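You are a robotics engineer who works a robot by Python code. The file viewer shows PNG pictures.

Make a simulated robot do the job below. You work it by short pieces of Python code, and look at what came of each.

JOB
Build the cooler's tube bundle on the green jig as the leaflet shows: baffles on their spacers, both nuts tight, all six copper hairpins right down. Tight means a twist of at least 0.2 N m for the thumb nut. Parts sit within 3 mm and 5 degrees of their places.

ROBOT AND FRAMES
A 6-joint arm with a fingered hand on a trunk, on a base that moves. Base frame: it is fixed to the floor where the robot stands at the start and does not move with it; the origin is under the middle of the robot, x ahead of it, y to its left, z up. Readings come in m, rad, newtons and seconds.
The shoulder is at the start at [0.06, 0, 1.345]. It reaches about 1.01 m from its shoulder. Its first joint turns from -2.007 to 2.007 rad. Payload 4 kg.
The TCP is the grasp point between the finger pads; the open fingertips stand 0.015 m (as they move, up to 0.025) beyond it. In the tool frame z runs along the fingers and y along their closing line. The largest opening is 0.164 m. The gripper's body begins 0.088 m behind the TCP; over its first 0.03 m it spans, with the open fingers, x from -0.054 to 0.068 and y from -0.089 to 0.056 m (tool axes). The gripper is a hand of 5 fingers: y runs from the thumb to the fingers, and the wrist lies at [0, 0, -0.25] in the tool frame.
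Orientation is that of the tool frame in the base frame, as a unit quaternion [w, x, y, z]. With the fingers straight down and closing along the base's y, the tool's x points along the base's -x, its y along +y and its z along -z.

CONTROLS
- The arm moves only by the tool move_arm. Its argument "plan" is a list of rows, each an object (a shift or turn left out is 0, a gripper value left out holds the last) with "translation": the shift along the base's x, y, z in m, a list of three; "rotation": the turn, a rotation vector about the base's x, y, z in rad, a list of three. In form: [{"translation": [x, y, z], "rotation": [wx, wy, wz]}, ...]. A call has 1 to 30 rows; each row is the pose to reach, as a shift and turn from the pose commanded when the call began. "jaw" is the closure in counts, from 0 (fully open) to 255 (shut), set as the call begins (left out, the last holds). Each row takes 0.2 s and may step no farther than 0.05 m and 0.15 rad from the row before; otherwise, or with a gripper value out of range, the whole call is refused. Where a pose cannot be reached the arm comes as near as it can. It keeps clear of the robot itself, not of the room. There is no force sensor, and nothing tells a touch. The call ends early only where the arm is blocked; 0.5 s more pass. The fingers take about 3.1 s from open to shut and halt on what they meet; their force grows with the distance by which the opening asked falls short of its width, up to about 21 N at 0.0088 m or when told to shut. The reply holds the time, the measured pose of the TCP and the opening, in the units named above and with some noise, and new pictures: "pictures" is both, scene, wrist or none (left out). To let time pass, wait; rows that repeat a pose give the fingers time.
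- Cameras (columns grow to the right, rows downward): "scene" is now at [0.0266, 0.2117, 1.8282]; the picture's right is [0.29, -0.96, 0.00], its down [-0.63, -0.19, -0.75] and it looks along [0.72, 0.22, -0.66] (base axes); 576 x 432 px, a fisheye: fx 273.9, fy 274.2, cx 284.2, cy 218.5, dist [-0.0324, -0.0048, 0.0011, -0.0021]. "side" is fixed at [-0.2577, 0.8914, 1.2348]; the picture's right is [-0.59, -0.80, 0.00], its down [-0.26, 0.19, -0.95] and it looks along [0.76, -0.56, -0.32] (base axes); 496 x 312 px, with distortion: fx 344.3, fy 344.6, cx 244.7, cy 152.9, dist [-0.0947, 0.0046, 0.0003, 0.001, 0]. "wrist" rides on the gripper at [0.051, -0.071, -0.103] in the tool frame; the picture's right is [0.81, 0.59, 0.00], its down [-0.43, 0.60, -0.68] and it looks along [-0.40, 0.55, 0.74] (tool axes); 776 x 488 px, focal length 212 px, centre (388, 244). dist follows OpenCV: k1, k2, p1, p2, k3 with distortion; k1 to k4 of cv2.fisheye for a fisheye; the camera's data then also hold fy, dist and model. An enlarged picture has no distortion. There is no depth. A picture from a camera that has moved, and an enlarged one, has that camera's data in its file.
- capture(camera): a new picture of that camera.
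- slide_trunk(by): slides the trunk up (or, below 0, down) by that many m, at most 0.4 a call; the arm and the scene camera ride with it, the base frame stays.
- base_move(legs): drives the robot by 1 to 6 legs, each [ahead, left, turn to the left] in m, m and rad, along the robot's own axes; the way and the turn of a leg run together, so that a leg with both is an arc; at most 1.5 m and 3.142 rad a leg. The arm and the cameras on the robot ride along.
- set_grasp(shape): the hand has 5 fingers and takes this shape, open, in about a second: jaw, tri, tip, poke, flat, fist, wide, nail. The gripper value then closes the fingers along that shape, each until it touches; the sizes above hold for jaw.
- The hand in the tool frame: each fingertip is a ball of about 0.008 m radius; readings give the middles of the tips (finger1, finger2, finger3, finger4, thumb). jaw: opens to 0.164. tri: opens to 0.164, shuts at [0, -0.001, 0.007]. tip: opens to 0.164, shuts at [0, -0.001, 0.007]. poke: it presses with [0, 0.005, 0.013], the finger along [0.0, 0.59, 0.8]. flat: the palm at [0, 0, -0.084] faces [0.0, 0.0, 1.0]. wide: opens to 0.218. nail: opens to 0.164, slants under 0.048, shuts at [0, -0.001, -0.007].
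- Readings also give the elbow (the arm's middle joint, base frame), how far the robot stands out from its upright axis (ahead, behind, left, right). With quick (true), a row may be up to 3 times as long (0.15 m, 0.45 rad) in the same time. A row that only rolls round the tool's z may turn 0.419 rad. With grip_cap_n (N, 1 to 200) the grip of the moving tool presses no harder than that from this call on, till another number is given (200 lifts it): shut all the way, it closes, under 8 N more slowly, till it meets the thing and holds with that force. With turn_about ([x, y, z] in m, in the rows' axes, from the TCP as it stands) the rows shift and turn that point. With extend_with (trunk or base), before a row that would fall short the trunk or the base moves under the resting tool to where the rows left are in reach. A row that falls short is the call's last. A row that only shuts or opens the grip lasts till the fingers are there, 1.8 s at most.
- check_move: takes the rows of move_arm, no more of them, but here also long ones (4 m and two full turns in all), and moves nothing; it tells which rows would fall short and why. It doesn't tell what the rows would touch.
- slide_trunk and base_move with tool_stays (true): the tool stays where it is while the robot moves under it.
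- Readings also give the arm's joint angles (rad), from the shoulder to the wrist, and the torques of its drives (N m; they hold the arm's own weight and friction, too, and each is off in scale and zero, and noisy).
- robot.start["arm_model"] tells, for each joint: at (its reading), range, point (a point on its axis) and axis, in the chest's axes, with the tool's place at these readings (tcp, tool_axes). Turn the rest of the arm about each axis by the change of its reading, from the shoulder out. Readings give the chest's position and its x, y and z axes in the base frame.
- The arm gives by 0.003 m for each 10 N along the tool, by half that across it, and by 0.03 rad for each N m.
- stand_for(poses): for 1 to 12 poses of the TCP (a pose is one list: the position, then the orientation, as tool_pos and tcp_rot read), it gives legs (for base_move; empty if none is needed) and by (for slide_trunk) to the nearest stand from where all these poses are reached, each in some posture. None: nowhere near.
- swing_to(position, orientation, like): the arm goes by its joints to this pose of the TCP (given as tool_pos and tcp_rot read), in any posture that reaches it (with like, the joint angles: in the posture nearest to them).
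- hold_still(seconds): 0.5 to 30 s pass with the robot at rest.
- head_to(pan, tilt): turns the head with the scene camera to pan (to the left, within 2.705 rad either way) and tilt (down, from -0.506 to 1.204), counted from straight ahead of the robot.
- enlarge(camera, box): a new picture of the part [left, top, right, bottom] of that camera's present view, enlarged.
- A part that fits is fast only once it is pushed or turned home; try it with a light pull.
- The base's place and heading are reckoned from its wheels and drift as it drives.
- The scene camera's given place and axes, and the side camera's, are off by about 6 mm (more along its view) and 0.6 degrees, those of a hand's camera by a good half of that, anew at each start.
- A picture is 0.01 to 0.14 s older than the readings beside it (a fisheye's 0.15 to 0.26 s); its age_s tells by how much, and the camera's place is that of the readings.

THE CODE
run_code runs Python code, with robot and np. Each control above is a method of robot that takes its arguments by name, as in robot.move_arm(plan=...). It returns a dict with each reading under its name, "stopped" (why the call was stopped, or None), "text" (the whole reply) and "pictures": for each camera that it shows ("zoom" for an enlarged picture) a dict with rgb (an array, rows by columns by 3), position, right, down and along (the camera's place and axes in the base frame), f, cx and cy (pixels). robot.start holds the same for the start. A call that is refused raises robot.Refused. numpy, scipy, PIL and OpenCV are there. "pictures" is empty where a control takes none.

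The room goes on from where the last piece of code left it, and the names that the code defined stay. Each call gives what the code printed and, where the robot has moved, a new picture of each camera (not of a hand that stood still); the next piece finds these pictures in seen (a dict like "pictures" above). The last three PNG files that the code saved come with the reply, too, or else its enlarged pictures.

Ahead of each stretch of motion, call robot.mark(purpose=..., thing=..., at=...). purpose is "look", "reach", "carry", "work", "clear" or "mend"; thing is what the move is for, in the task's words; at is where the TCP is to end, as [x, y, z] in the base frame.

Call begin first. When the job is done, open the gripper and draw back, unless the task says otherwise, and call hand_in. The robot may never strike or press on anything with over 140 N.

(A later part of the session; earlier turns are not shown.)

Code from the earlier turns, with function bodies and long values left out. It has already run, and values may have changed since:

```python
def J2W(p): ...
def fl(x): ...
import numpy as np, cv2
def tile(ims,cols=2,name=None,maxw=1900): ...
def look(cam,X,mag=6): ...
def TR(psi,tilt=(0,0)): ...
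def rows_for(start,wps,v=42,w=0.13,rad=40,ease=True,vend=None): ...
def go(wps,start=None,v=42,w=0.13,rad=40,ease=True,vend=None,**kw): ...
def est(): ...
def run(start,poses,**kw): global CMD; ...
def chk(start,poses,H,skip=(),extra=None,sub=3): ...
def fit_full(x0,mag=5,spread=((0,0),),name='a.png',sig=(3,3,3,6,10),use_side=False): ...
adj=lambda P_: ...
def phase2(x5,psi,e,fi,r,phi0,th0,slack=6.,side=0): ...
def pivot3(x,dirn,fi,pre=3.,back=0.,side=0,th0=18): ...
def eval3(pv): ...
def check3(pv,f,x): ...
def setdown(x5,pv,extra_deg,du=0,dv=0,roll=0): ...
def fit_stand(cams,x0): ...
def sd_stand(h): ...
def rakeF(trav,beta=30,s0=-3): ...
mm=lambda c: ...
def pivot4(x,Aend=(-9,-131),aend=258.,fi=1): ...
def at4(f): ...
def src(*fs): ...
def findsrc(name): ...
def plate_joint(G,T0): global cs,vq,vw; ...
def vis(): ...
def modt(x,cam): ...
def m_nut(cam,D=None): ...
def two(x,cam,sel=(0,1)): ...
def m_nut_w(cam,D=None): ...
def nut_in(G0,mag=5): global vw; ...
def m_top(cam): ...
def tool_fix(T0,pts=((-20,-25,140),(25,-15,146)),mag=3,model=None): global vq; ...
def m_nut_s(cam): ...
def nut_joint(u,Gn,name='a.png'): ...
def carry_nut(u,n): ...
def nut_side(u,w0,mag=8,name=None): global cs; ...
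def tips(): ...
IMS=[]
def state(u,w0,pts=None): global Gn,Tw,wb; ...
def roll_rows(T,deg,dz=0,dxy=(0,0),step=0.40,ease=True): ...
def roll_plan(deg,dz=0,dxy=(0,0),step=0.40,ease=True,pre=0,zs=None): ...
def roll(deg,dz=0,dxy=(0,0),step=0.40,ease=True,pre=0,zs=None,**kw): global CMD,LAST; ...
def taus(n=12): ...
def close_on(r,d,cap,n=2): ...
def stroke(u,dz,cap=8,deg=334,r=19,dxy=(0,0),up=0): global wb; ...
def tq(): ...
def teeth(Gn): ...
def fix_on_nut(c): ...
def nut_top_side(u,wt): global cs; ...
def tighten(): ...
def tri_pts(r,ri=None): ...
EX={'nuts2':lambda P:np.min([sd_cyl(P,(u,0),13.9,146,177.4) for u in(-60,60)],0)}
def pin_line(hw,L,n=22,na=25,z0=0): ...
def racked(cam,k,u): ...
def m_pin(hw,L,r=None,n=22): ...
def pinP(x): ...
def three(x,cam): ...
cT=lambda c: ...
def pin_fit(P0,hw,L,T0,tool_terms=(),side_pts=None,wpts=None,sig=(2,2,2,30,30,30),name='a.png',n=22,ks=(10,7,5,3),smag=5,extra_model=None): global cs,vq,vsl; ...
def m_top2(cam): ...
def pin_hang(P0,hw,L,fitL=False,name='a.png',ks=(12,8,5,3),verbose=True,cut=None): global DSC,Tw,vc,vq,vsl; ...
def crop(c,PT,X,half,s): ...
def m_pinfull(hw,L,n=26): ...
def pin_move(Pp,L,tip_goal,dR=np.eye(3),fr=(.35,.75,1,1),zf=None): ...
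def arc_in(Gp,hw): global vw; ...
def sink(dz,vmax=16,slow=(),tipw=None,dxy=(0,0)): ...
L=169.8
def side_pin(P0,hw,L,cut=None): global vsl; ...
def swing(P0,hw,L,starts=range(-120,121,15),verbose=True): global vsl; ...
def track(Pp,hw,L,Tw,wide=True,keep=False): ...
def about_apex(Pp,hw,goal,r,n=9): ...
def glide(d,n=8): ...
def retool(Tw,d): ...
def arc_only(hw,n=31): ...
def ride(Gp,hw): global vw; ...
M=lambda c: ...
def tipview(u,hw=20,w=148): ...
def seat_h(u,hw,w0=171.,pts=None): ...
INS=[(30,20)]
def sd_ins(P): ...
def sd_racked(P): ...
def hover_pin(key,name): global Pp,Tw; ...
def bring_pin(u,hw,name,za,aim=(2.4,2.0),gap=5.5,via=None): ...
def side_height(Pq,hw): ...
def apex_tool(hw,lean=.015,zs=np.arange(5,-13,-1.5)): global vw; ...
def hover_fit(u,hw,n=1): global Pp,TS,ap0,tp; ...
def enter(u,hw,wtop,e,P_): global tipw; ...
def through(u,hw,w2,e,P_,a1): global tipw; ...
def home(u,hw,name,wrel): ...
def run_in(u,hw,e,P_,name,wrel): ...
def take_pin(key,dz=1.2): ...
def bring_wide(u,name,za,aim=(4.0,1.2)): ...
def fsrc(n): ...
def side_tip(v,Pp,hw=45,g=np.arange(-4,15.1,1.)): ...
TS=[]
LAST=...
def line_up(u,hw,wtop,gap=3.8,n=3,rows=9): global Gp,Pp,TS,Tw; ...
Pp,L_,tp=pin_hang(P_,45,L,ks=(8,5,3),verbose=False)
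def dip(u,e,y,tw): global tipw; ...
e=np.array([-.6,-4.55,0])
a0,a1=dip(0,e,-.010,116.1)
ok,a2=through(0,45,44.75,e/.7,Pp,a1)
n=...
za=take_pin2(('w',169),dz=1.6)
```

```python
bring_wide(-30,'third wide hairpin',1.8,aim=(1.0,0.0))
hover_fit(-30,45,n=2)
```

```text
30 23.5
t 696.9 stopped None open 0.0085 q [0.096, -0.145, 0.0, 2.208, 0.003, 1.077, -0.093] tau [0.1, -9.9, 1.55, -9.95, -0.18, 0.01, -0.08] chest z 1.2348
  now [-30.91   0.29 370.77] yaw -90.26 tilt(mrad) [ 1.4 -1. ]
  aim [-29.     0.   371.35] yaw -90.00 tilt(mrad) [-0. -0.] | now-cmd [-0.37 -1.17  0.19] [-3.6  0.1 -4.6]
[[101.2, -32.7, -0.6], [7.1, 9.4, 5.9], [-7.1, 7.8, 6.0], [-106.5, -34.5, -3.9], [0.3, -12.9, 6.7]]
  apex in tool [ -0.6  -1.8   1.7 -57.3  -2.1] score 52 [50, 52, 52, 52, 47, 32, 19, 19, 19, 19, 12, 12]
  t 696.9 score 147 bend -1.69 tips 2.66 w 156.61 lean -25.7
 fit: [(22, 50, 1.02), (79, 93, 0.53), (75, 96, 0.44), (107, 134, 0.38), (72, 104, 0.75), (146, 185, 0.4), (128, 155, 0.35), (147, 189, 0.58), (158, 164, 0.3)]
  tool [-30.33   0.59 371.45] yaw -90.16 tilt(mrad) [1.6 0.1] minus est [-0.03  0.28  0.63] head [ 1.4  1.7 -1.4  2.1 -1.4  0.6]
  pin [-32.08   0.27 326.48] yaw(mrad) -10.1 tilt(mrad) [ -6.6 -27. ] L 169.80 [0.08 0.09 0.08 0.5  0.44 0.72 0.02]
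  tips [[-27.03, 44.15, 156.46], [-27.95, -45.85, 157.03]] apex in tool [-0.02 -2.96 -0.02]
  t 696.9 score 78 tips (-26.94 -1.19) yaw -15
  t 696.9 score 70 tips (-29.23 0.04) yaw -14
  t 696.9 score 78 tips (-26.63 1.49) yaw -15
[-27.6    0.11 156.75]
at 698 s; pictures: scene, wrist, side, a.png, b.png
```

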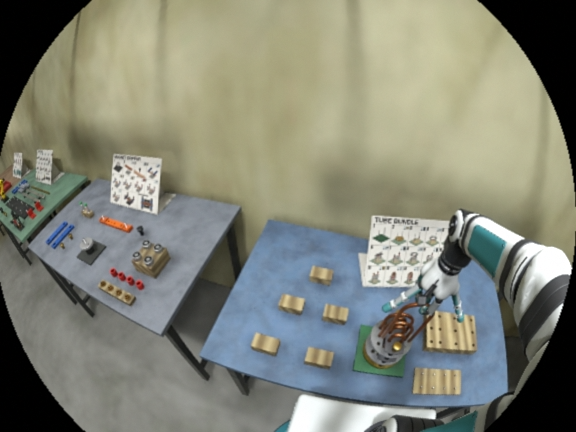

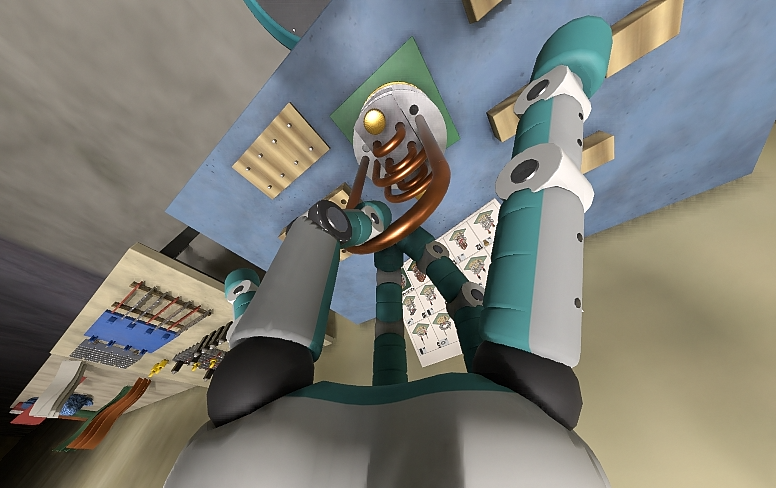

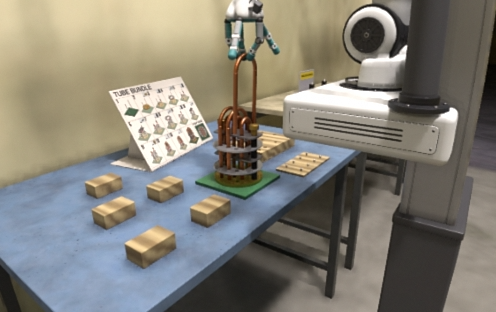

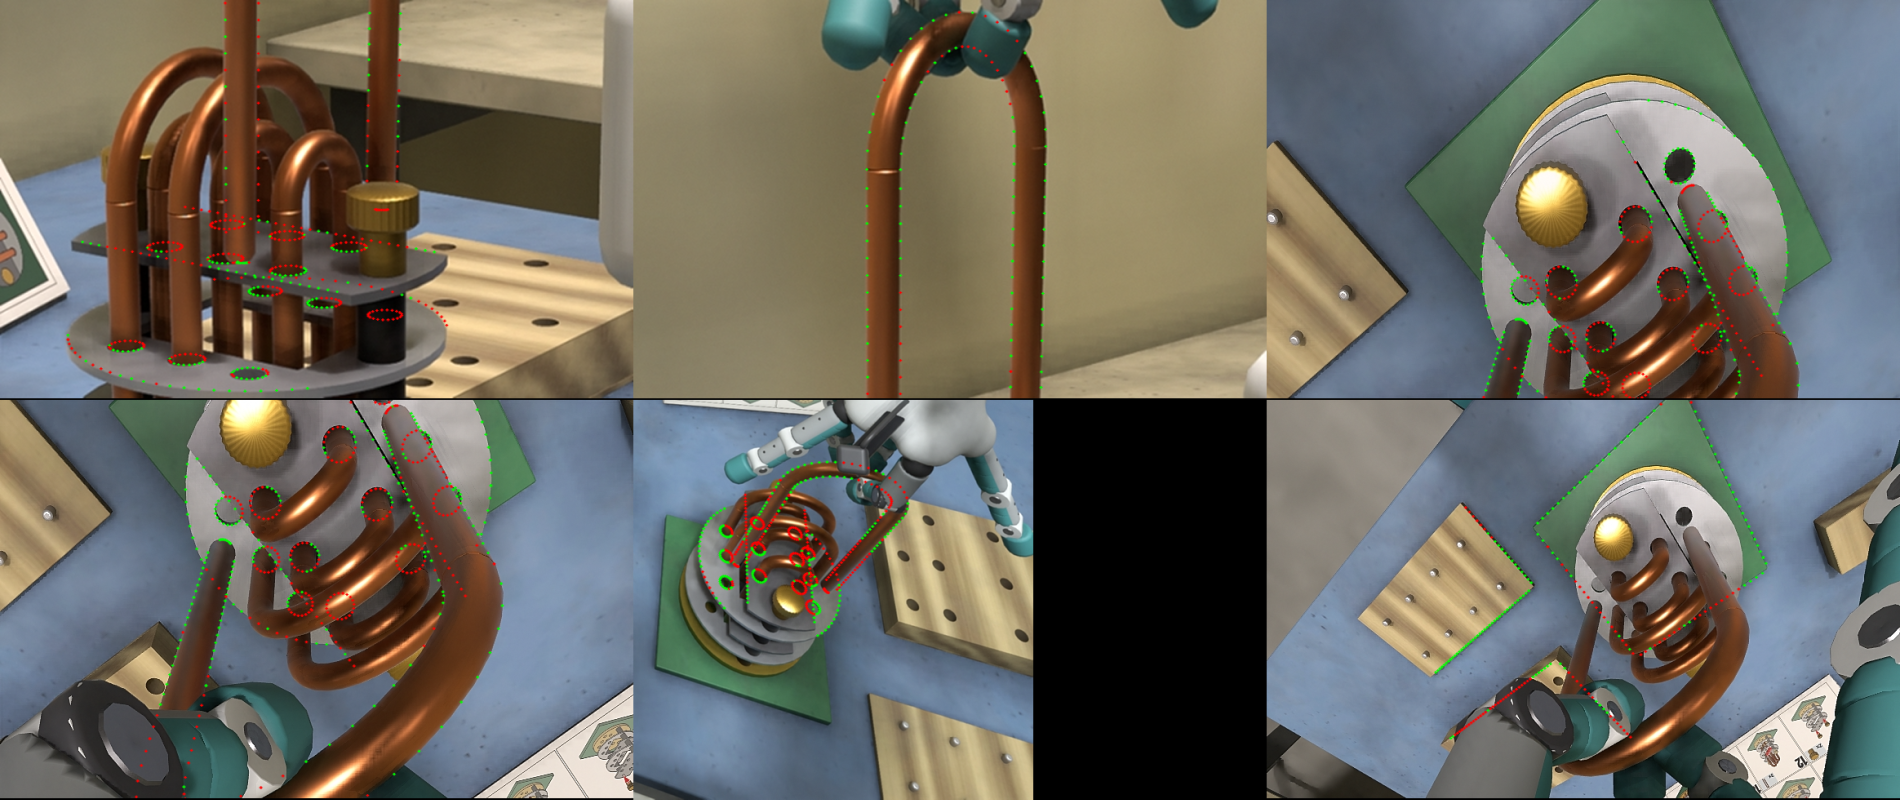

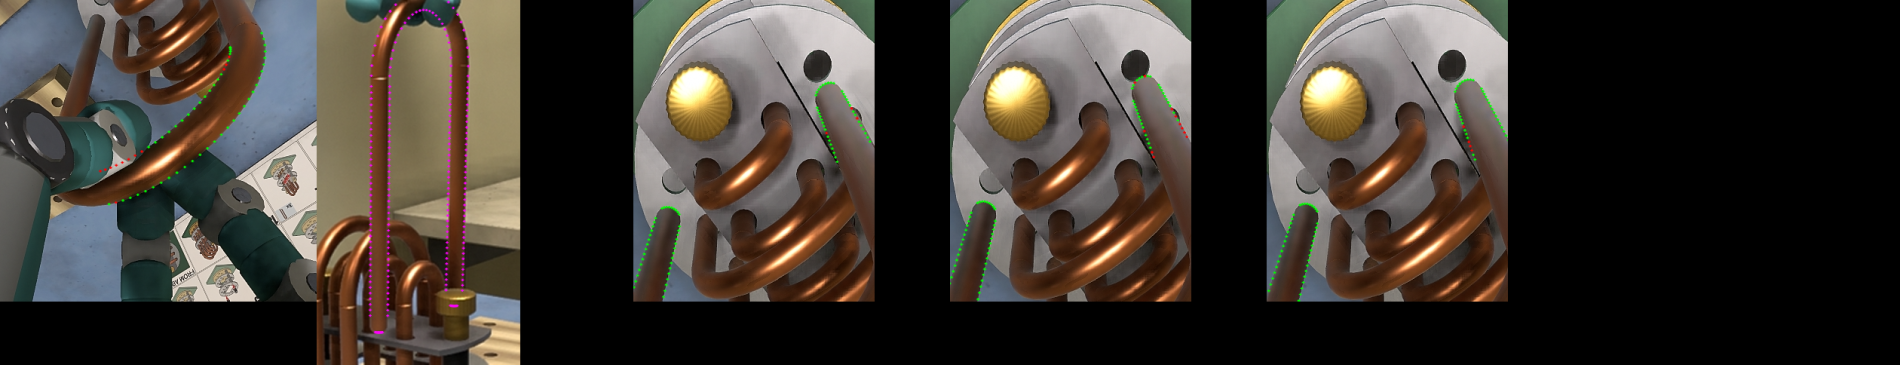

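```python
TS=[t-(1.1,0,0) for t in TS]
e,P_=line_up(-30,45,112.75)
Pp,L_,tp=pin_hang(P_,45,L,ks=(8,5,3),verbose=False)
```

```text
shift [ -1.85   0.21 -40.2 ] yaw 10
t 700.2 stopped None open 0.0085 q [0.096, -0.094, 0.0, 2.267, 0.002, 0.967, -0.101] tau [0.17, -10.27, 1.76, -9.61, -0.14, 0.13, -0.08] chest z 1.2348
  now [-31.63   2.05 331.38] yaw -89.70 tilt(mrad) [ 0.6 -1.9]
  aim [-32.15   0.49 330.62] yaw -89.42 tilt(mrad) [-0. -0.] | now-cmd [0.77 0.4  1.  ] [-4.4 -0.9 -4.9]
  t 700.2 score 70 tips (-30.10 -0.06) yaw -8
  t 700.2 score 71 tips (-29.99 0.42) yaw -8
  t 700.2 score 46 tips (-27.32 -1.63) yaw -5
off [ 1.11 -0.5  -0.28]
  tool [-31.64  -0.26 330.89] yaw -89.63 tilt(mrad) [2.  2.1] minus est [ 0.52 -0.75  0.26] head [-0.8 -0.8  0.6 -0.8  0.7 -0.1]
  pin [-33.51  -0.1  285.83] yaw(mrad) -6.2 tilt(mrad) [  3.1 -27.9] L 169.80 [0.07 0.08 0.09 0.51 0.52 0.69 0.02]
  tips [[-28.49, 45.42, 116.24], [-29.04, -44.57, 115.95]] apex in tool [ 0.04 -3.13  0.08]
at 701 s; pictures: scene, wrist, side, b.png, a.png
```

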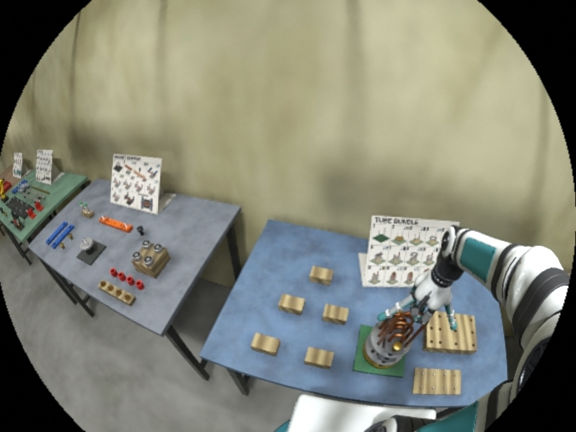

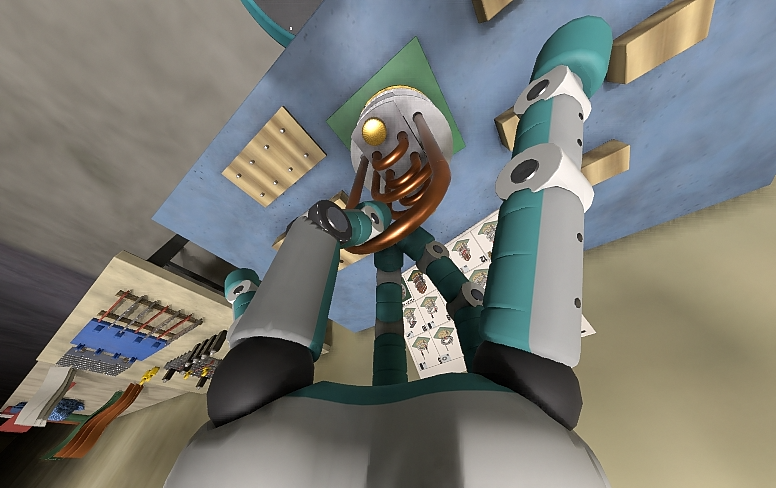

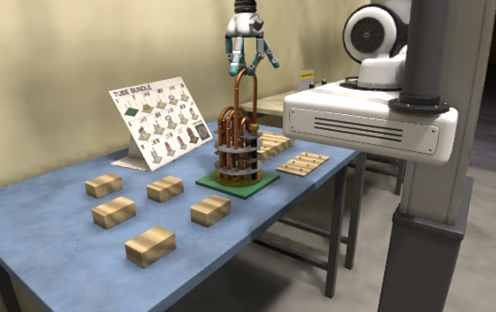

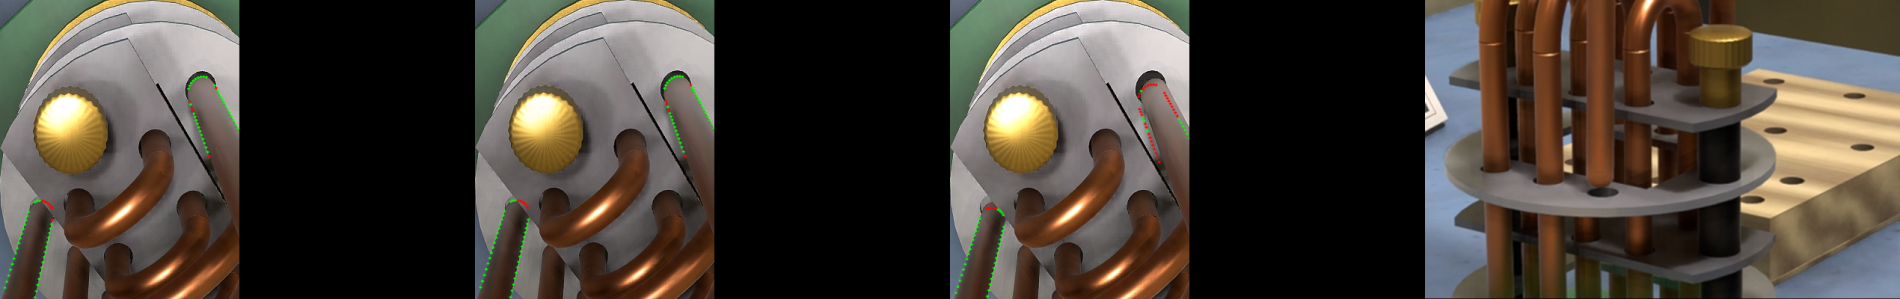

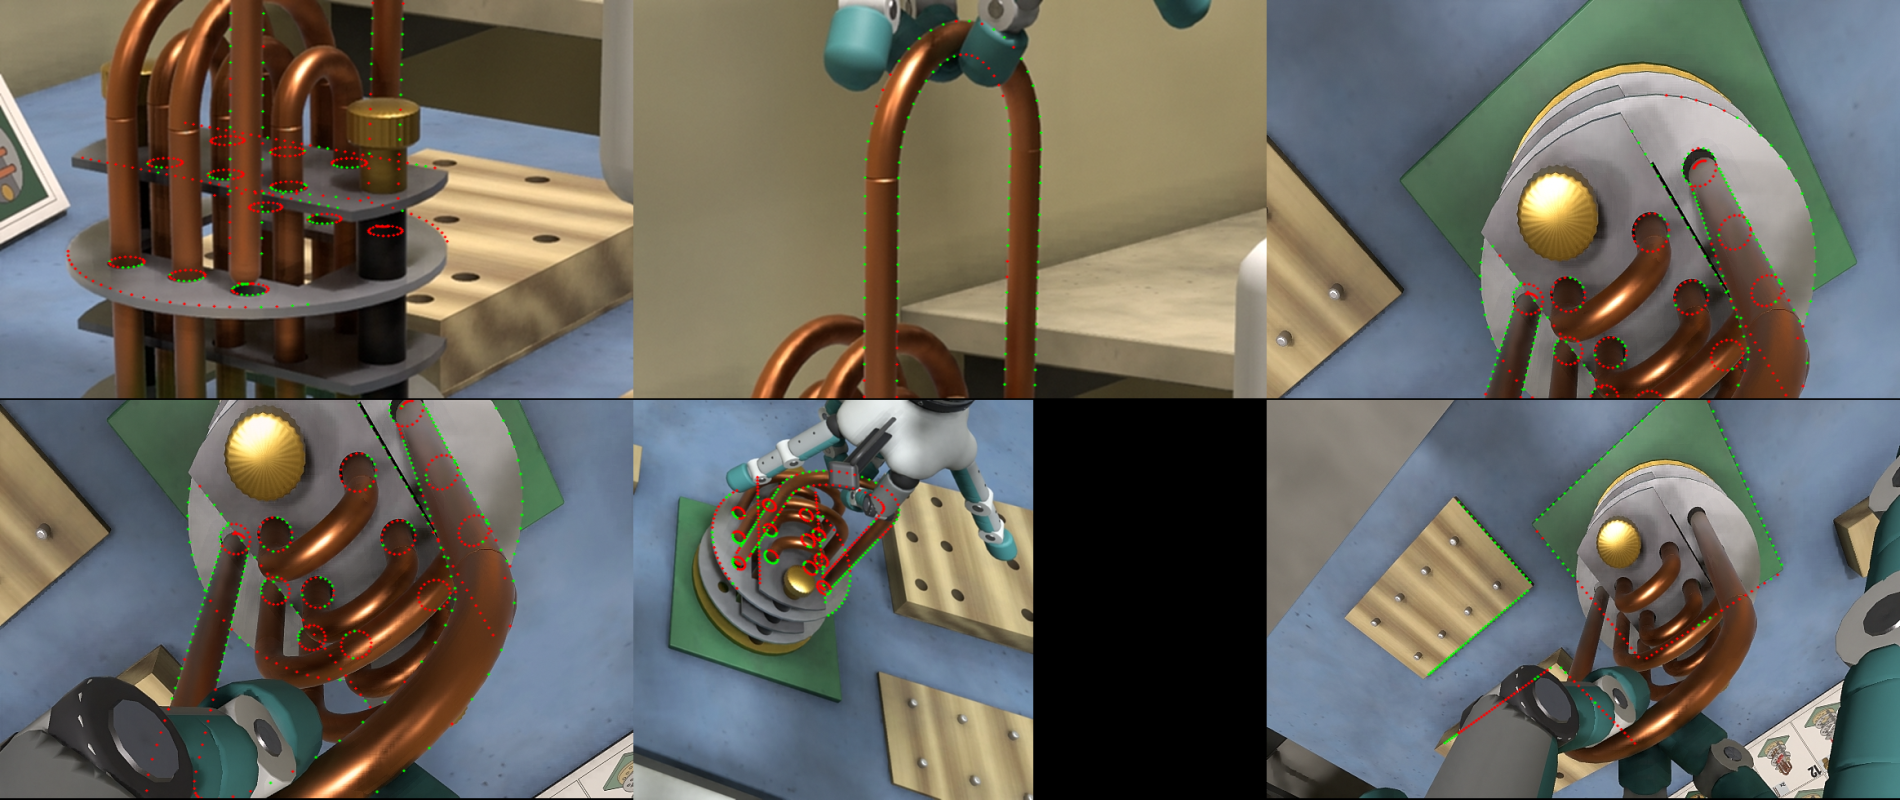

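```python
a0,s=apex_tool(45,zs=np.arange(3.5,-4,-1.5));T=est();e=np.array([.7,.15,0]);dz=8.3
run(T,[(T[0]-e*min(1,2*a)-(0,0,dz*a),T[1]) for a in (.12,.36,.64,.88,1)]);assert LAST['stopped'] is None
a1,s=apex_tool(45,zs=a0[2]+np.array([1.,-1,-3,-5,-7]));tipw=116.1-dz
vs=look('side',[(-30,0,112)],7);vq=look('wrist',[(-30,0,130)],4)
tile([IMS[-2],IMS[-1],cv2.resize(vs[0]['rgb'],None,fx=1.55,fy=1.55),vq[0]['rgb']],2,'a.png');
```

```text
apex in tool [  0.1  -2.1   1.4 -46.   -3.3] score 40 [40, 40, 40, 29, 28]
t 702.9 stopped None open 0.0085 q [0.096, -0.086, 0.0, 2.281, 0.002, 0.944, -0.101] tau [-0.49, -10.38, 1.47, -9.06, -0.26, 0.07, -0.01] chest z 1.2348
  now [-34.47   1.58 322.37] yaw -89.64 tilt(mrad) [-0.7  0.5]
  aim [-32.85   0.34 322.32] yaw -89.42 tilt(mrad) [-0. -0.] | now-cmd [-1.37  0.08  0.3 ] [-5.7  1.4 -3.8]
  apex in tool [ -0.   -1.1   2.7 -30.4 -12.7] score 47 [47, 42, 33, 14, 20]
at 703 s; pictures: scene, wrist, side, a.png
```

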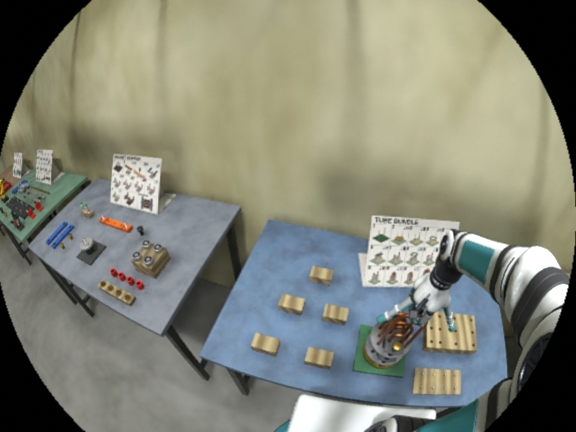

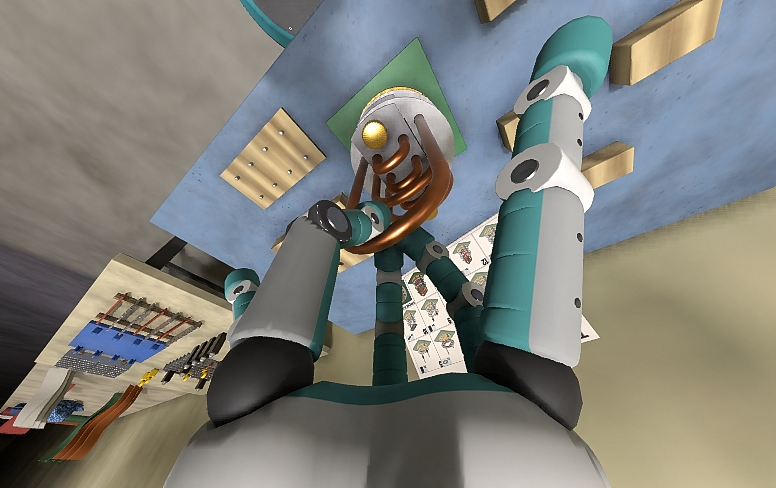

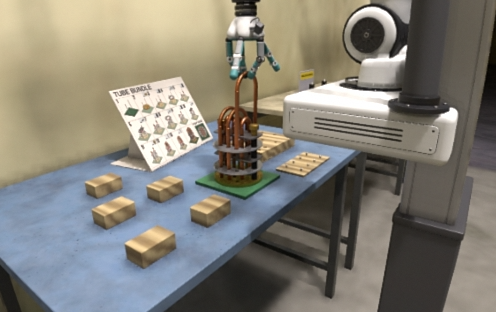

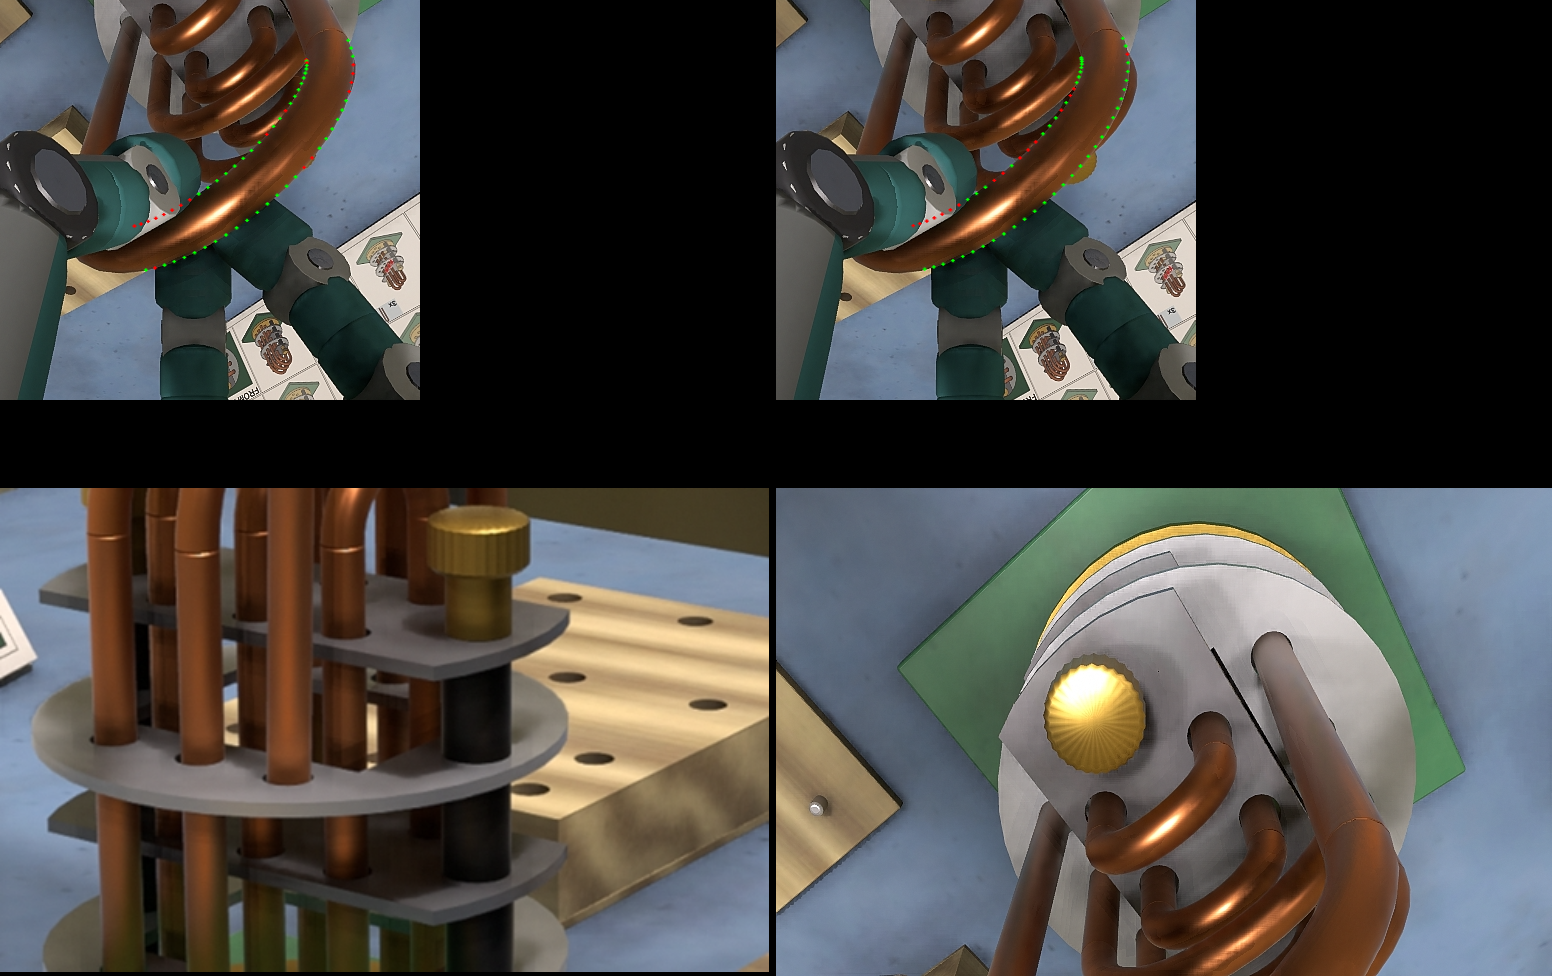

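```python
ok,a2=through(-30,45,44.75,(e-(.8,0,0))/.7,Pp,np.array([0,-1.5,1.6]));n=2
if ok: h=home(-30,45,'third wide hairpin',225.0);n=3
tile(IMS[-n:],3,'a.png');
```

```text
bend shift [4.37 0.13]
t 705.1 stopped None open 0.0086 q [0.096, 0.065, 0.0, 2.334, 0.002, 0.744, -0.103] tau [0.29, -11.81, 1.87, -8.21, -0.15, -0.03, -0.07] chest z 1.2348
  now [-28.84  -0.29 251.61] yaw -89.67 tilt(mrad) [-0.1 -3.3]
  aim [-28.48   0.47 251.27] yaw -89.42 tilt(mrad) [-0. -0.] | now-cmd [-0.1  -1.94  0.7 ] [-5.2 -2.4 -4.5]
  apex in tool [  0.1  -2.6  -0.2 -21.4  -7.8] score 48 [46, 48, 30, 24, 22, 21]
through True
t 708.8 stopped None open 0.0086 q [0.096, 0.127, 0.0, 2.347, 0.002, 0.667, -0.101] tau [-0.73, -12.87, 1.67, -7.34, -0.26, -0.03, -0.06] chest z 1.2348
  now [-29.34   1.69 222.68] yaw -89.73 tilt(mrad) [ 1.6 -1.3]
  aim [-28.49   0.48 225.  ] yaw -89.42 tilt(mrad) [-0. -0.] | now-cmd [-0.61  0.05 -2.07] [-3.4 -0.3 -5.3]
t 710.7 stopped None open 0.0181 q [0.096, 0.126, 0.0, 2.347, 0.002, 0.667, -0.101] tau [-0.36, -12.45, 1.7, -6.83, -0.17, 0.05, -0.09] chest z 1.2348
  tips [[111.2, -35.6, -8.9], [9.7, 14.7, 7.4], [-9.5, 13.9, 7.0], [-110.0, -36.2, -7.9], [-0.2, -17.9, 6.9]] r [116.8  17.6  16.8 115.8  17.9]
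  arc centre w 170.62 sideways 0.46 score 51 [51, 51, 51, 50, 51, 23, 23, 21, 19]
at 711 s; pictures: scene, wrist, side, a.png
```

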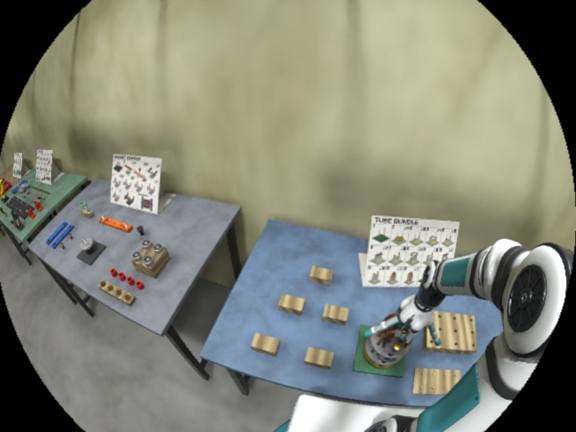

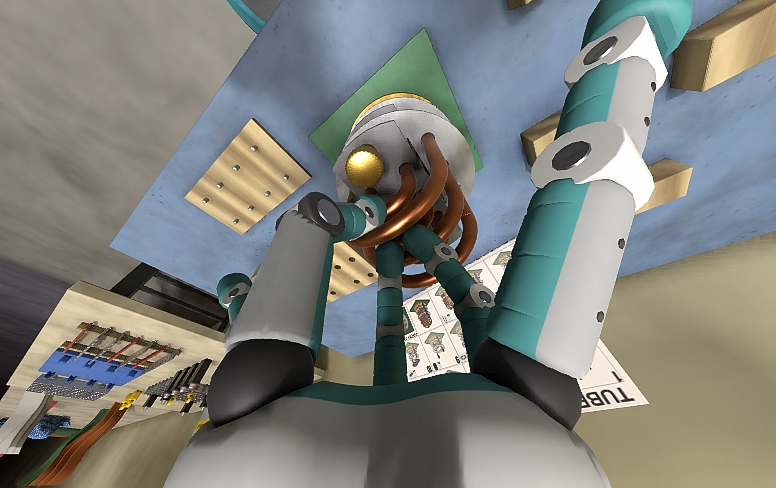

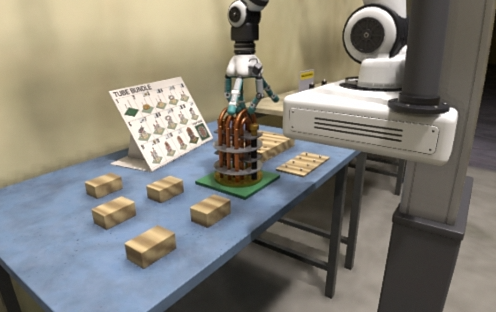

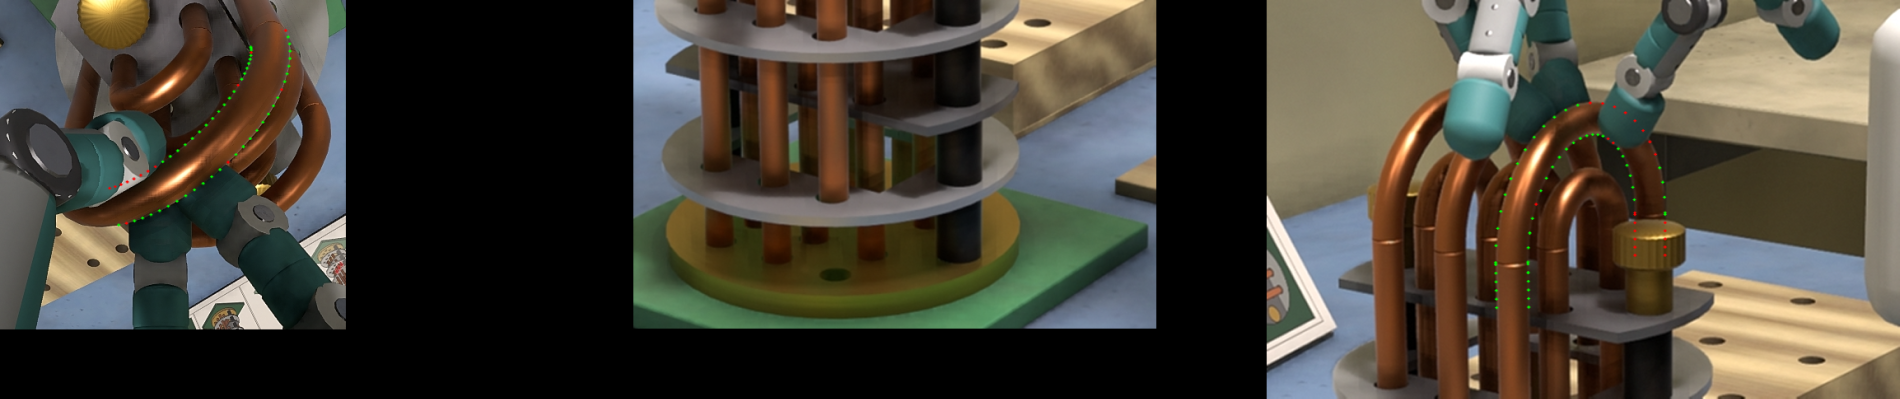

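```python
INS.append((-30,45));T=est()
robot.mark(purpose='clear',thing='finished tube bundle',at=fl(J2W((10,-150,380))))
go([((T[0][0]-.5,T[0][1],262),T[1])],start=T,v=20);assert LAST['stopped'] is None
T=est();wp=[((T[0][0]+8,-15,320),T[1]),((10,-150,380),TR(-90))]
rows=rows_for(T,wp,40,.13,30,True,None);print(chk(rows[0],rows[1:],tri_pts(90,(125,-11)),extra=EX))
run(T,rows,jaw=0,grip_cap_n=200);assert LAST['stopped'] is None
print(np.round(np.array(LAST['fingertips'])*1e3,1))
hs=[seat_h(u,45) for u in(30,0,-30)]+[seat_h(u,20) for u in(30,0,-30)];tile(IMS[-6:],3,'b.png')
vs=look('side',[(0,0,110)],3.2);vs2=look('side',[(0,0,20)],7);vc=look('scene',[(0,0,100)],6);vq=look('wrist',[(0,0,130)],3)
tile([cv2.resize(vs[0]['rgb'],None,fx=1.55,fy=1.55),cv2.resize(vs2[0]['rgb'],None,fx=1.55,fy=1.55),vc[0]['rgb'],vq[0]['rgb']],2,'a.png');
```

```text
t 712.0 stopped None open 0.018 q [0.099, 0.038, 0.0, 2.328, 0.002, 0.773, -0.105] tau [0.09, -11.95, 1.53, -7.75, -0.21, 0.18, -0.11] chest z 1.2348
  now [-30.26  -0.5  262.63] yaw -89.72 tilt(mrad) [ 1.7 -2.1]
  aim [-28.99   0.48 262.  ] yaw -89.42 tilt(mrad) [-0. -0.] | now-cmd [-1.03 -2.14  0.88] [-3.3 -1.1 -5.3]
  clearance (np.float64(58.0), 'racked', 'wrist')
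58.0
t 714.2 stopped None open 0.1443 q [0.435, 0.065, 0.0, 1.958, 0.002, 1.119, -0.431] tau [-0.78, -13.98, 1.66, -9.45, -0.27, 0.18, -0.06] chest z 1.2349
  now [   9.62 -150.38  380.15] yaw -90.18 tilt(mrad) [2.  0.2]
  aim [  10. -150.  380.] yaw -90.00 tilt(mrad) [-0.  0.] | now-cmd [-0.14 -1.54  0.4 ] [-3.   1.3 -3.1]
[[ 112.9  -35.9  -11.5]
 [  48.4   68.4    7.3]
 [ -48.7   67.4    7.1]
 [-112.6  -37.3  -10.8]
 [   0.4  -83.1    6.5]]
  arc centre w 170.90 sideways -0.13 score 45 [45, 45, 45, 45, 45, 21, 20, 17, 17]
  arc centre w 170.51 sideways -0.24 score 44 [43, 44, 44, 44, 20, 19, 19, 19, 19]
  arc centre w 170.71 sideways 0.34 score 55 [55, 55, 55, 55, 27, 25, 25, 26, 26]
  arc centre w 170.71 sideways -0.07 score 32 [29, 32, 32, 31, 19, 21, 21, 21, 21]
  arc centre w 171.06 sideways -0.62 score 33 [29, 33, 33, 33, 22, 17, 17, 17, 22]
  arc centre w 170.82 sideways 0.19 score 54 [32, 54, 54, 54, 54, 20, 23, 23, 24]
at 714 s; pictures: scene, wrist, side, b.png, a.png
```

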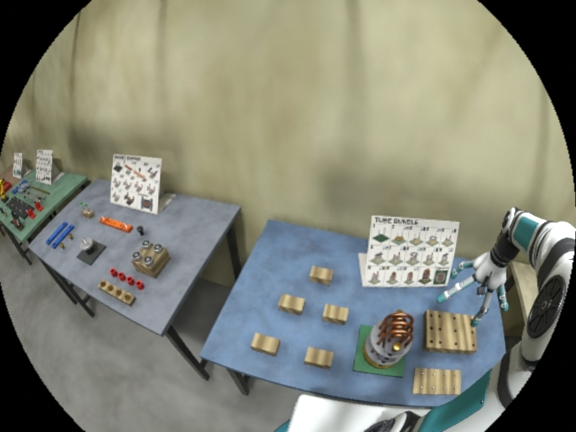

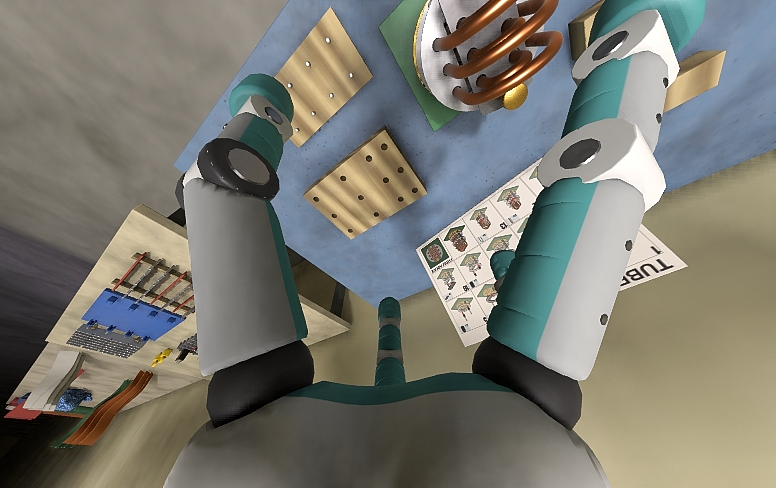

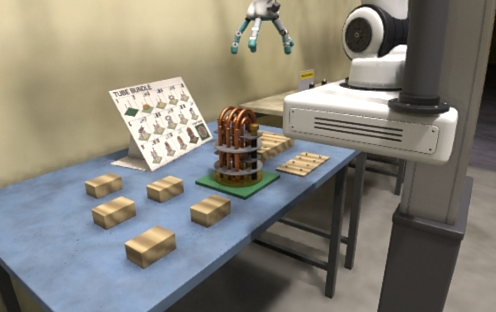

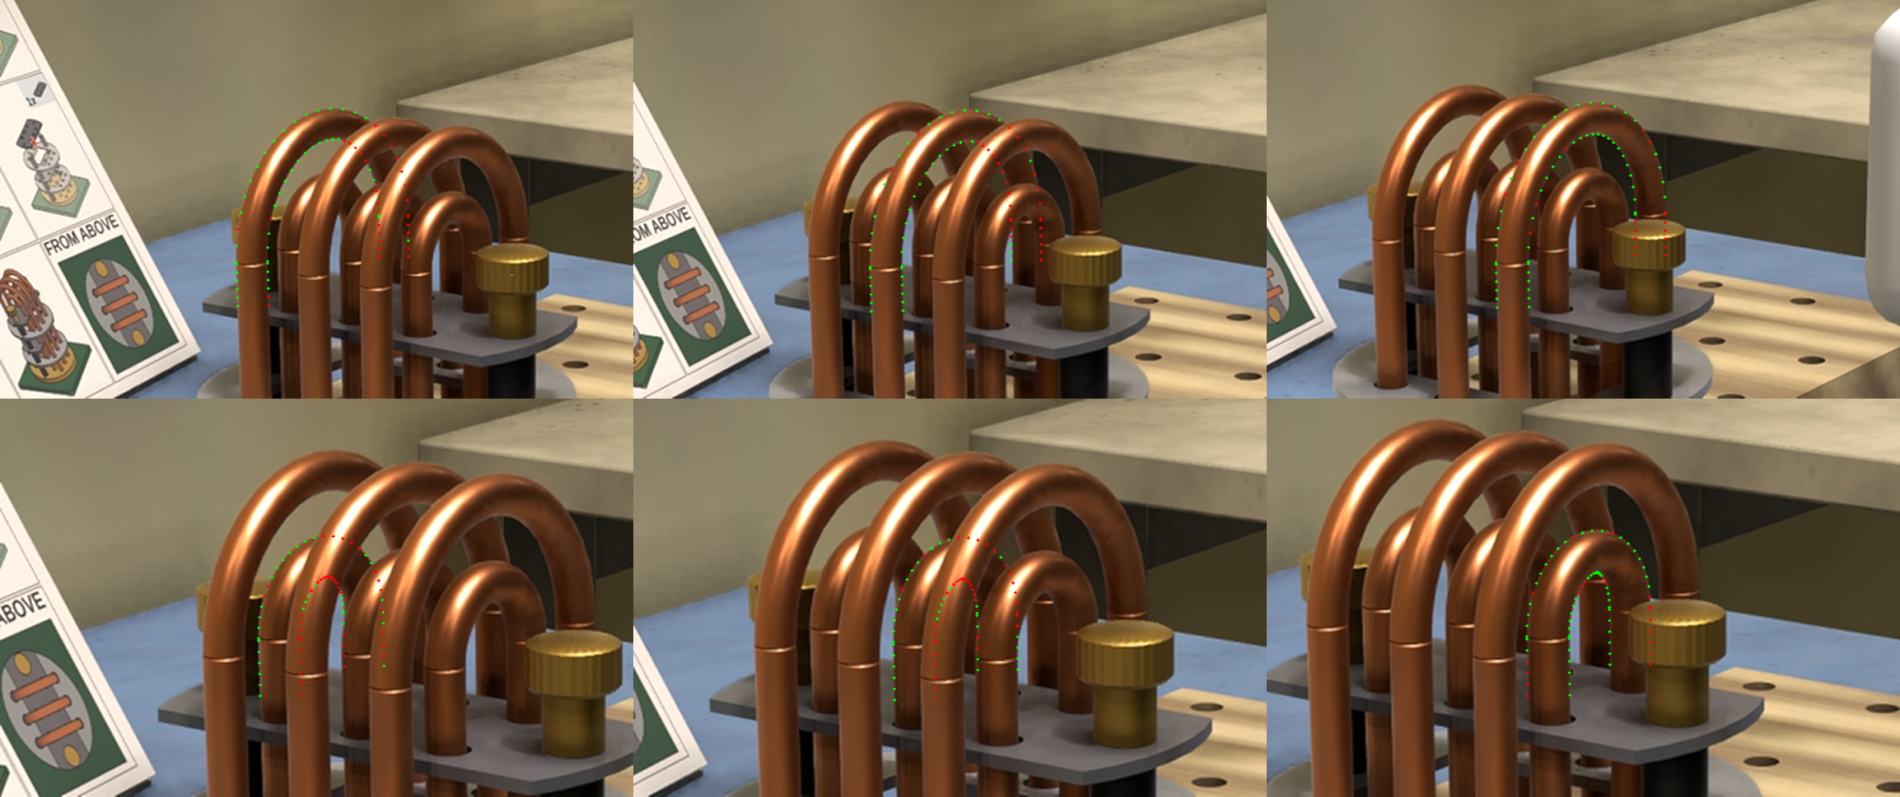

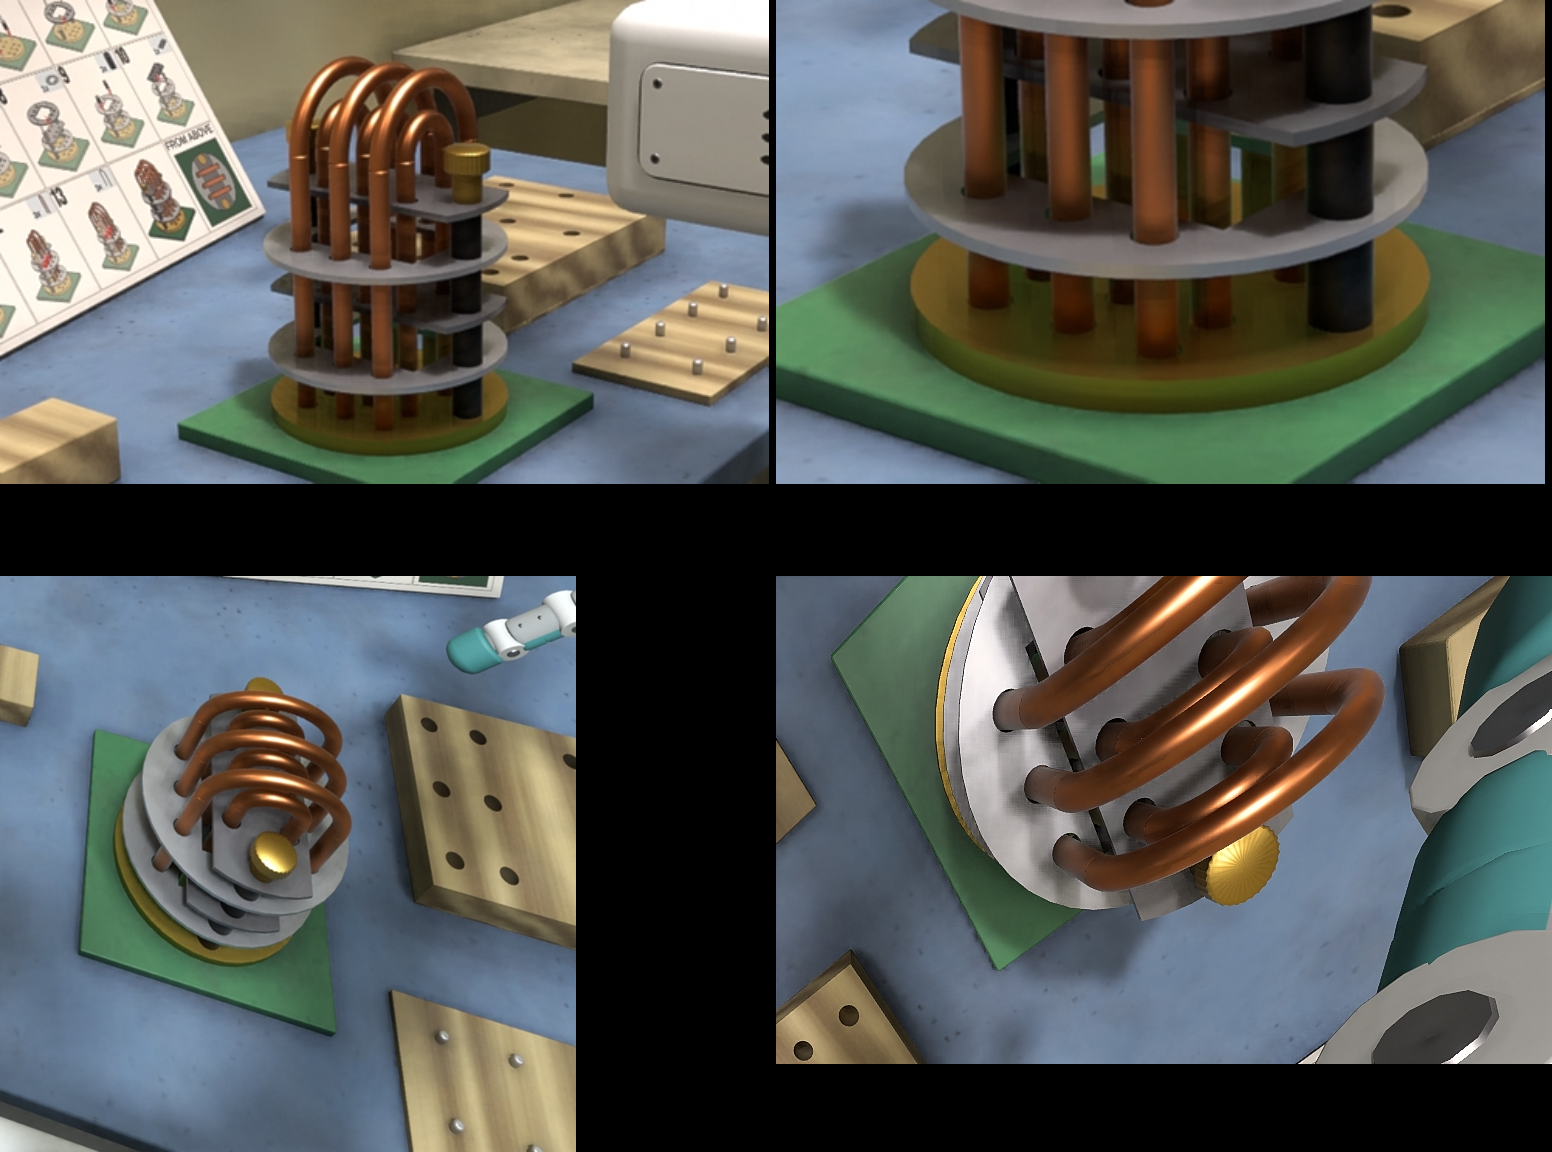

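```python
for u in(-60,60):
    try: print(u,nut_top_side(u,177.3))
    except Exception as ex: print(u,ex)
a=robot.enlarge(camera='scene',box=[360,210,464,295])['pictures']['zoom']['rgb'];b=robot.enlarge(camera='side',box=[104,74,218,174])['pictures']['zoom']['rgb']
tile([cv2.resize(a,None,fx=1.6,fy=1.6),cv2.resize(b,None,fx=1.9,fy=1.9)],2,'a.png');
```

```text
nut top 177.42 -> bottom 146.82
-60 146.82440086406064
  nut top 177.23 -> bottom 146.63
60 146.63465568944832
at 714 s; pictures: a.png
```

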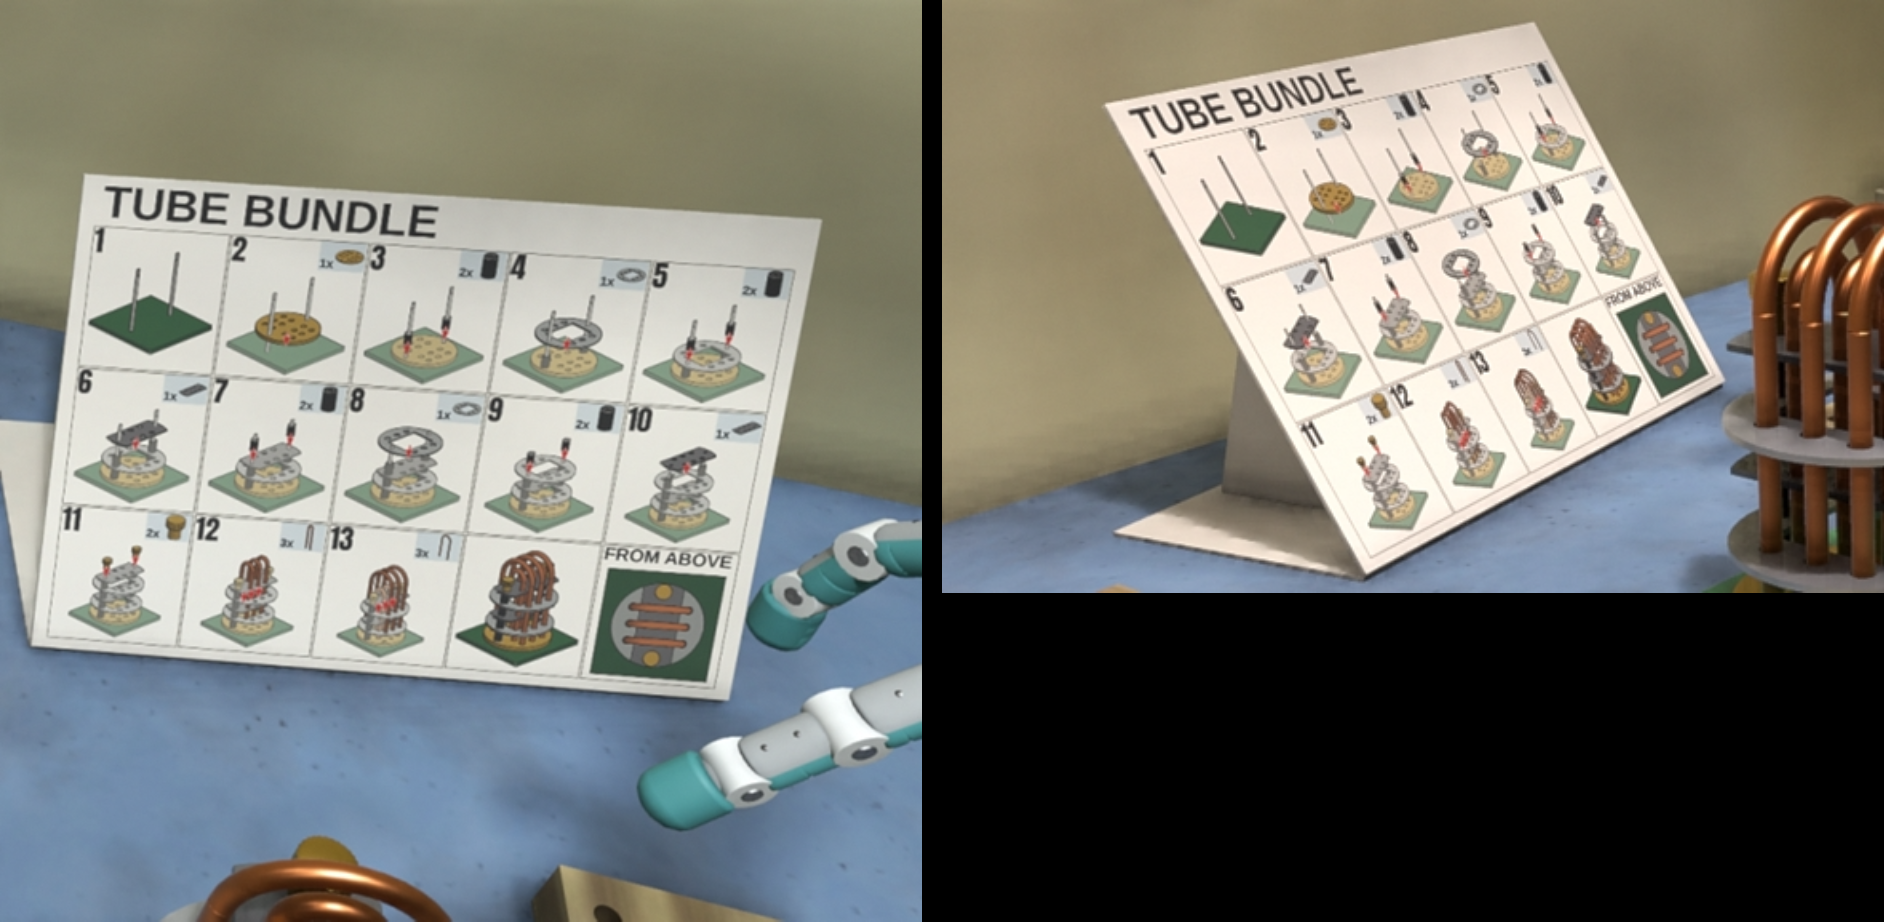

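Request:
hand_in()

```text
Handed in.
```

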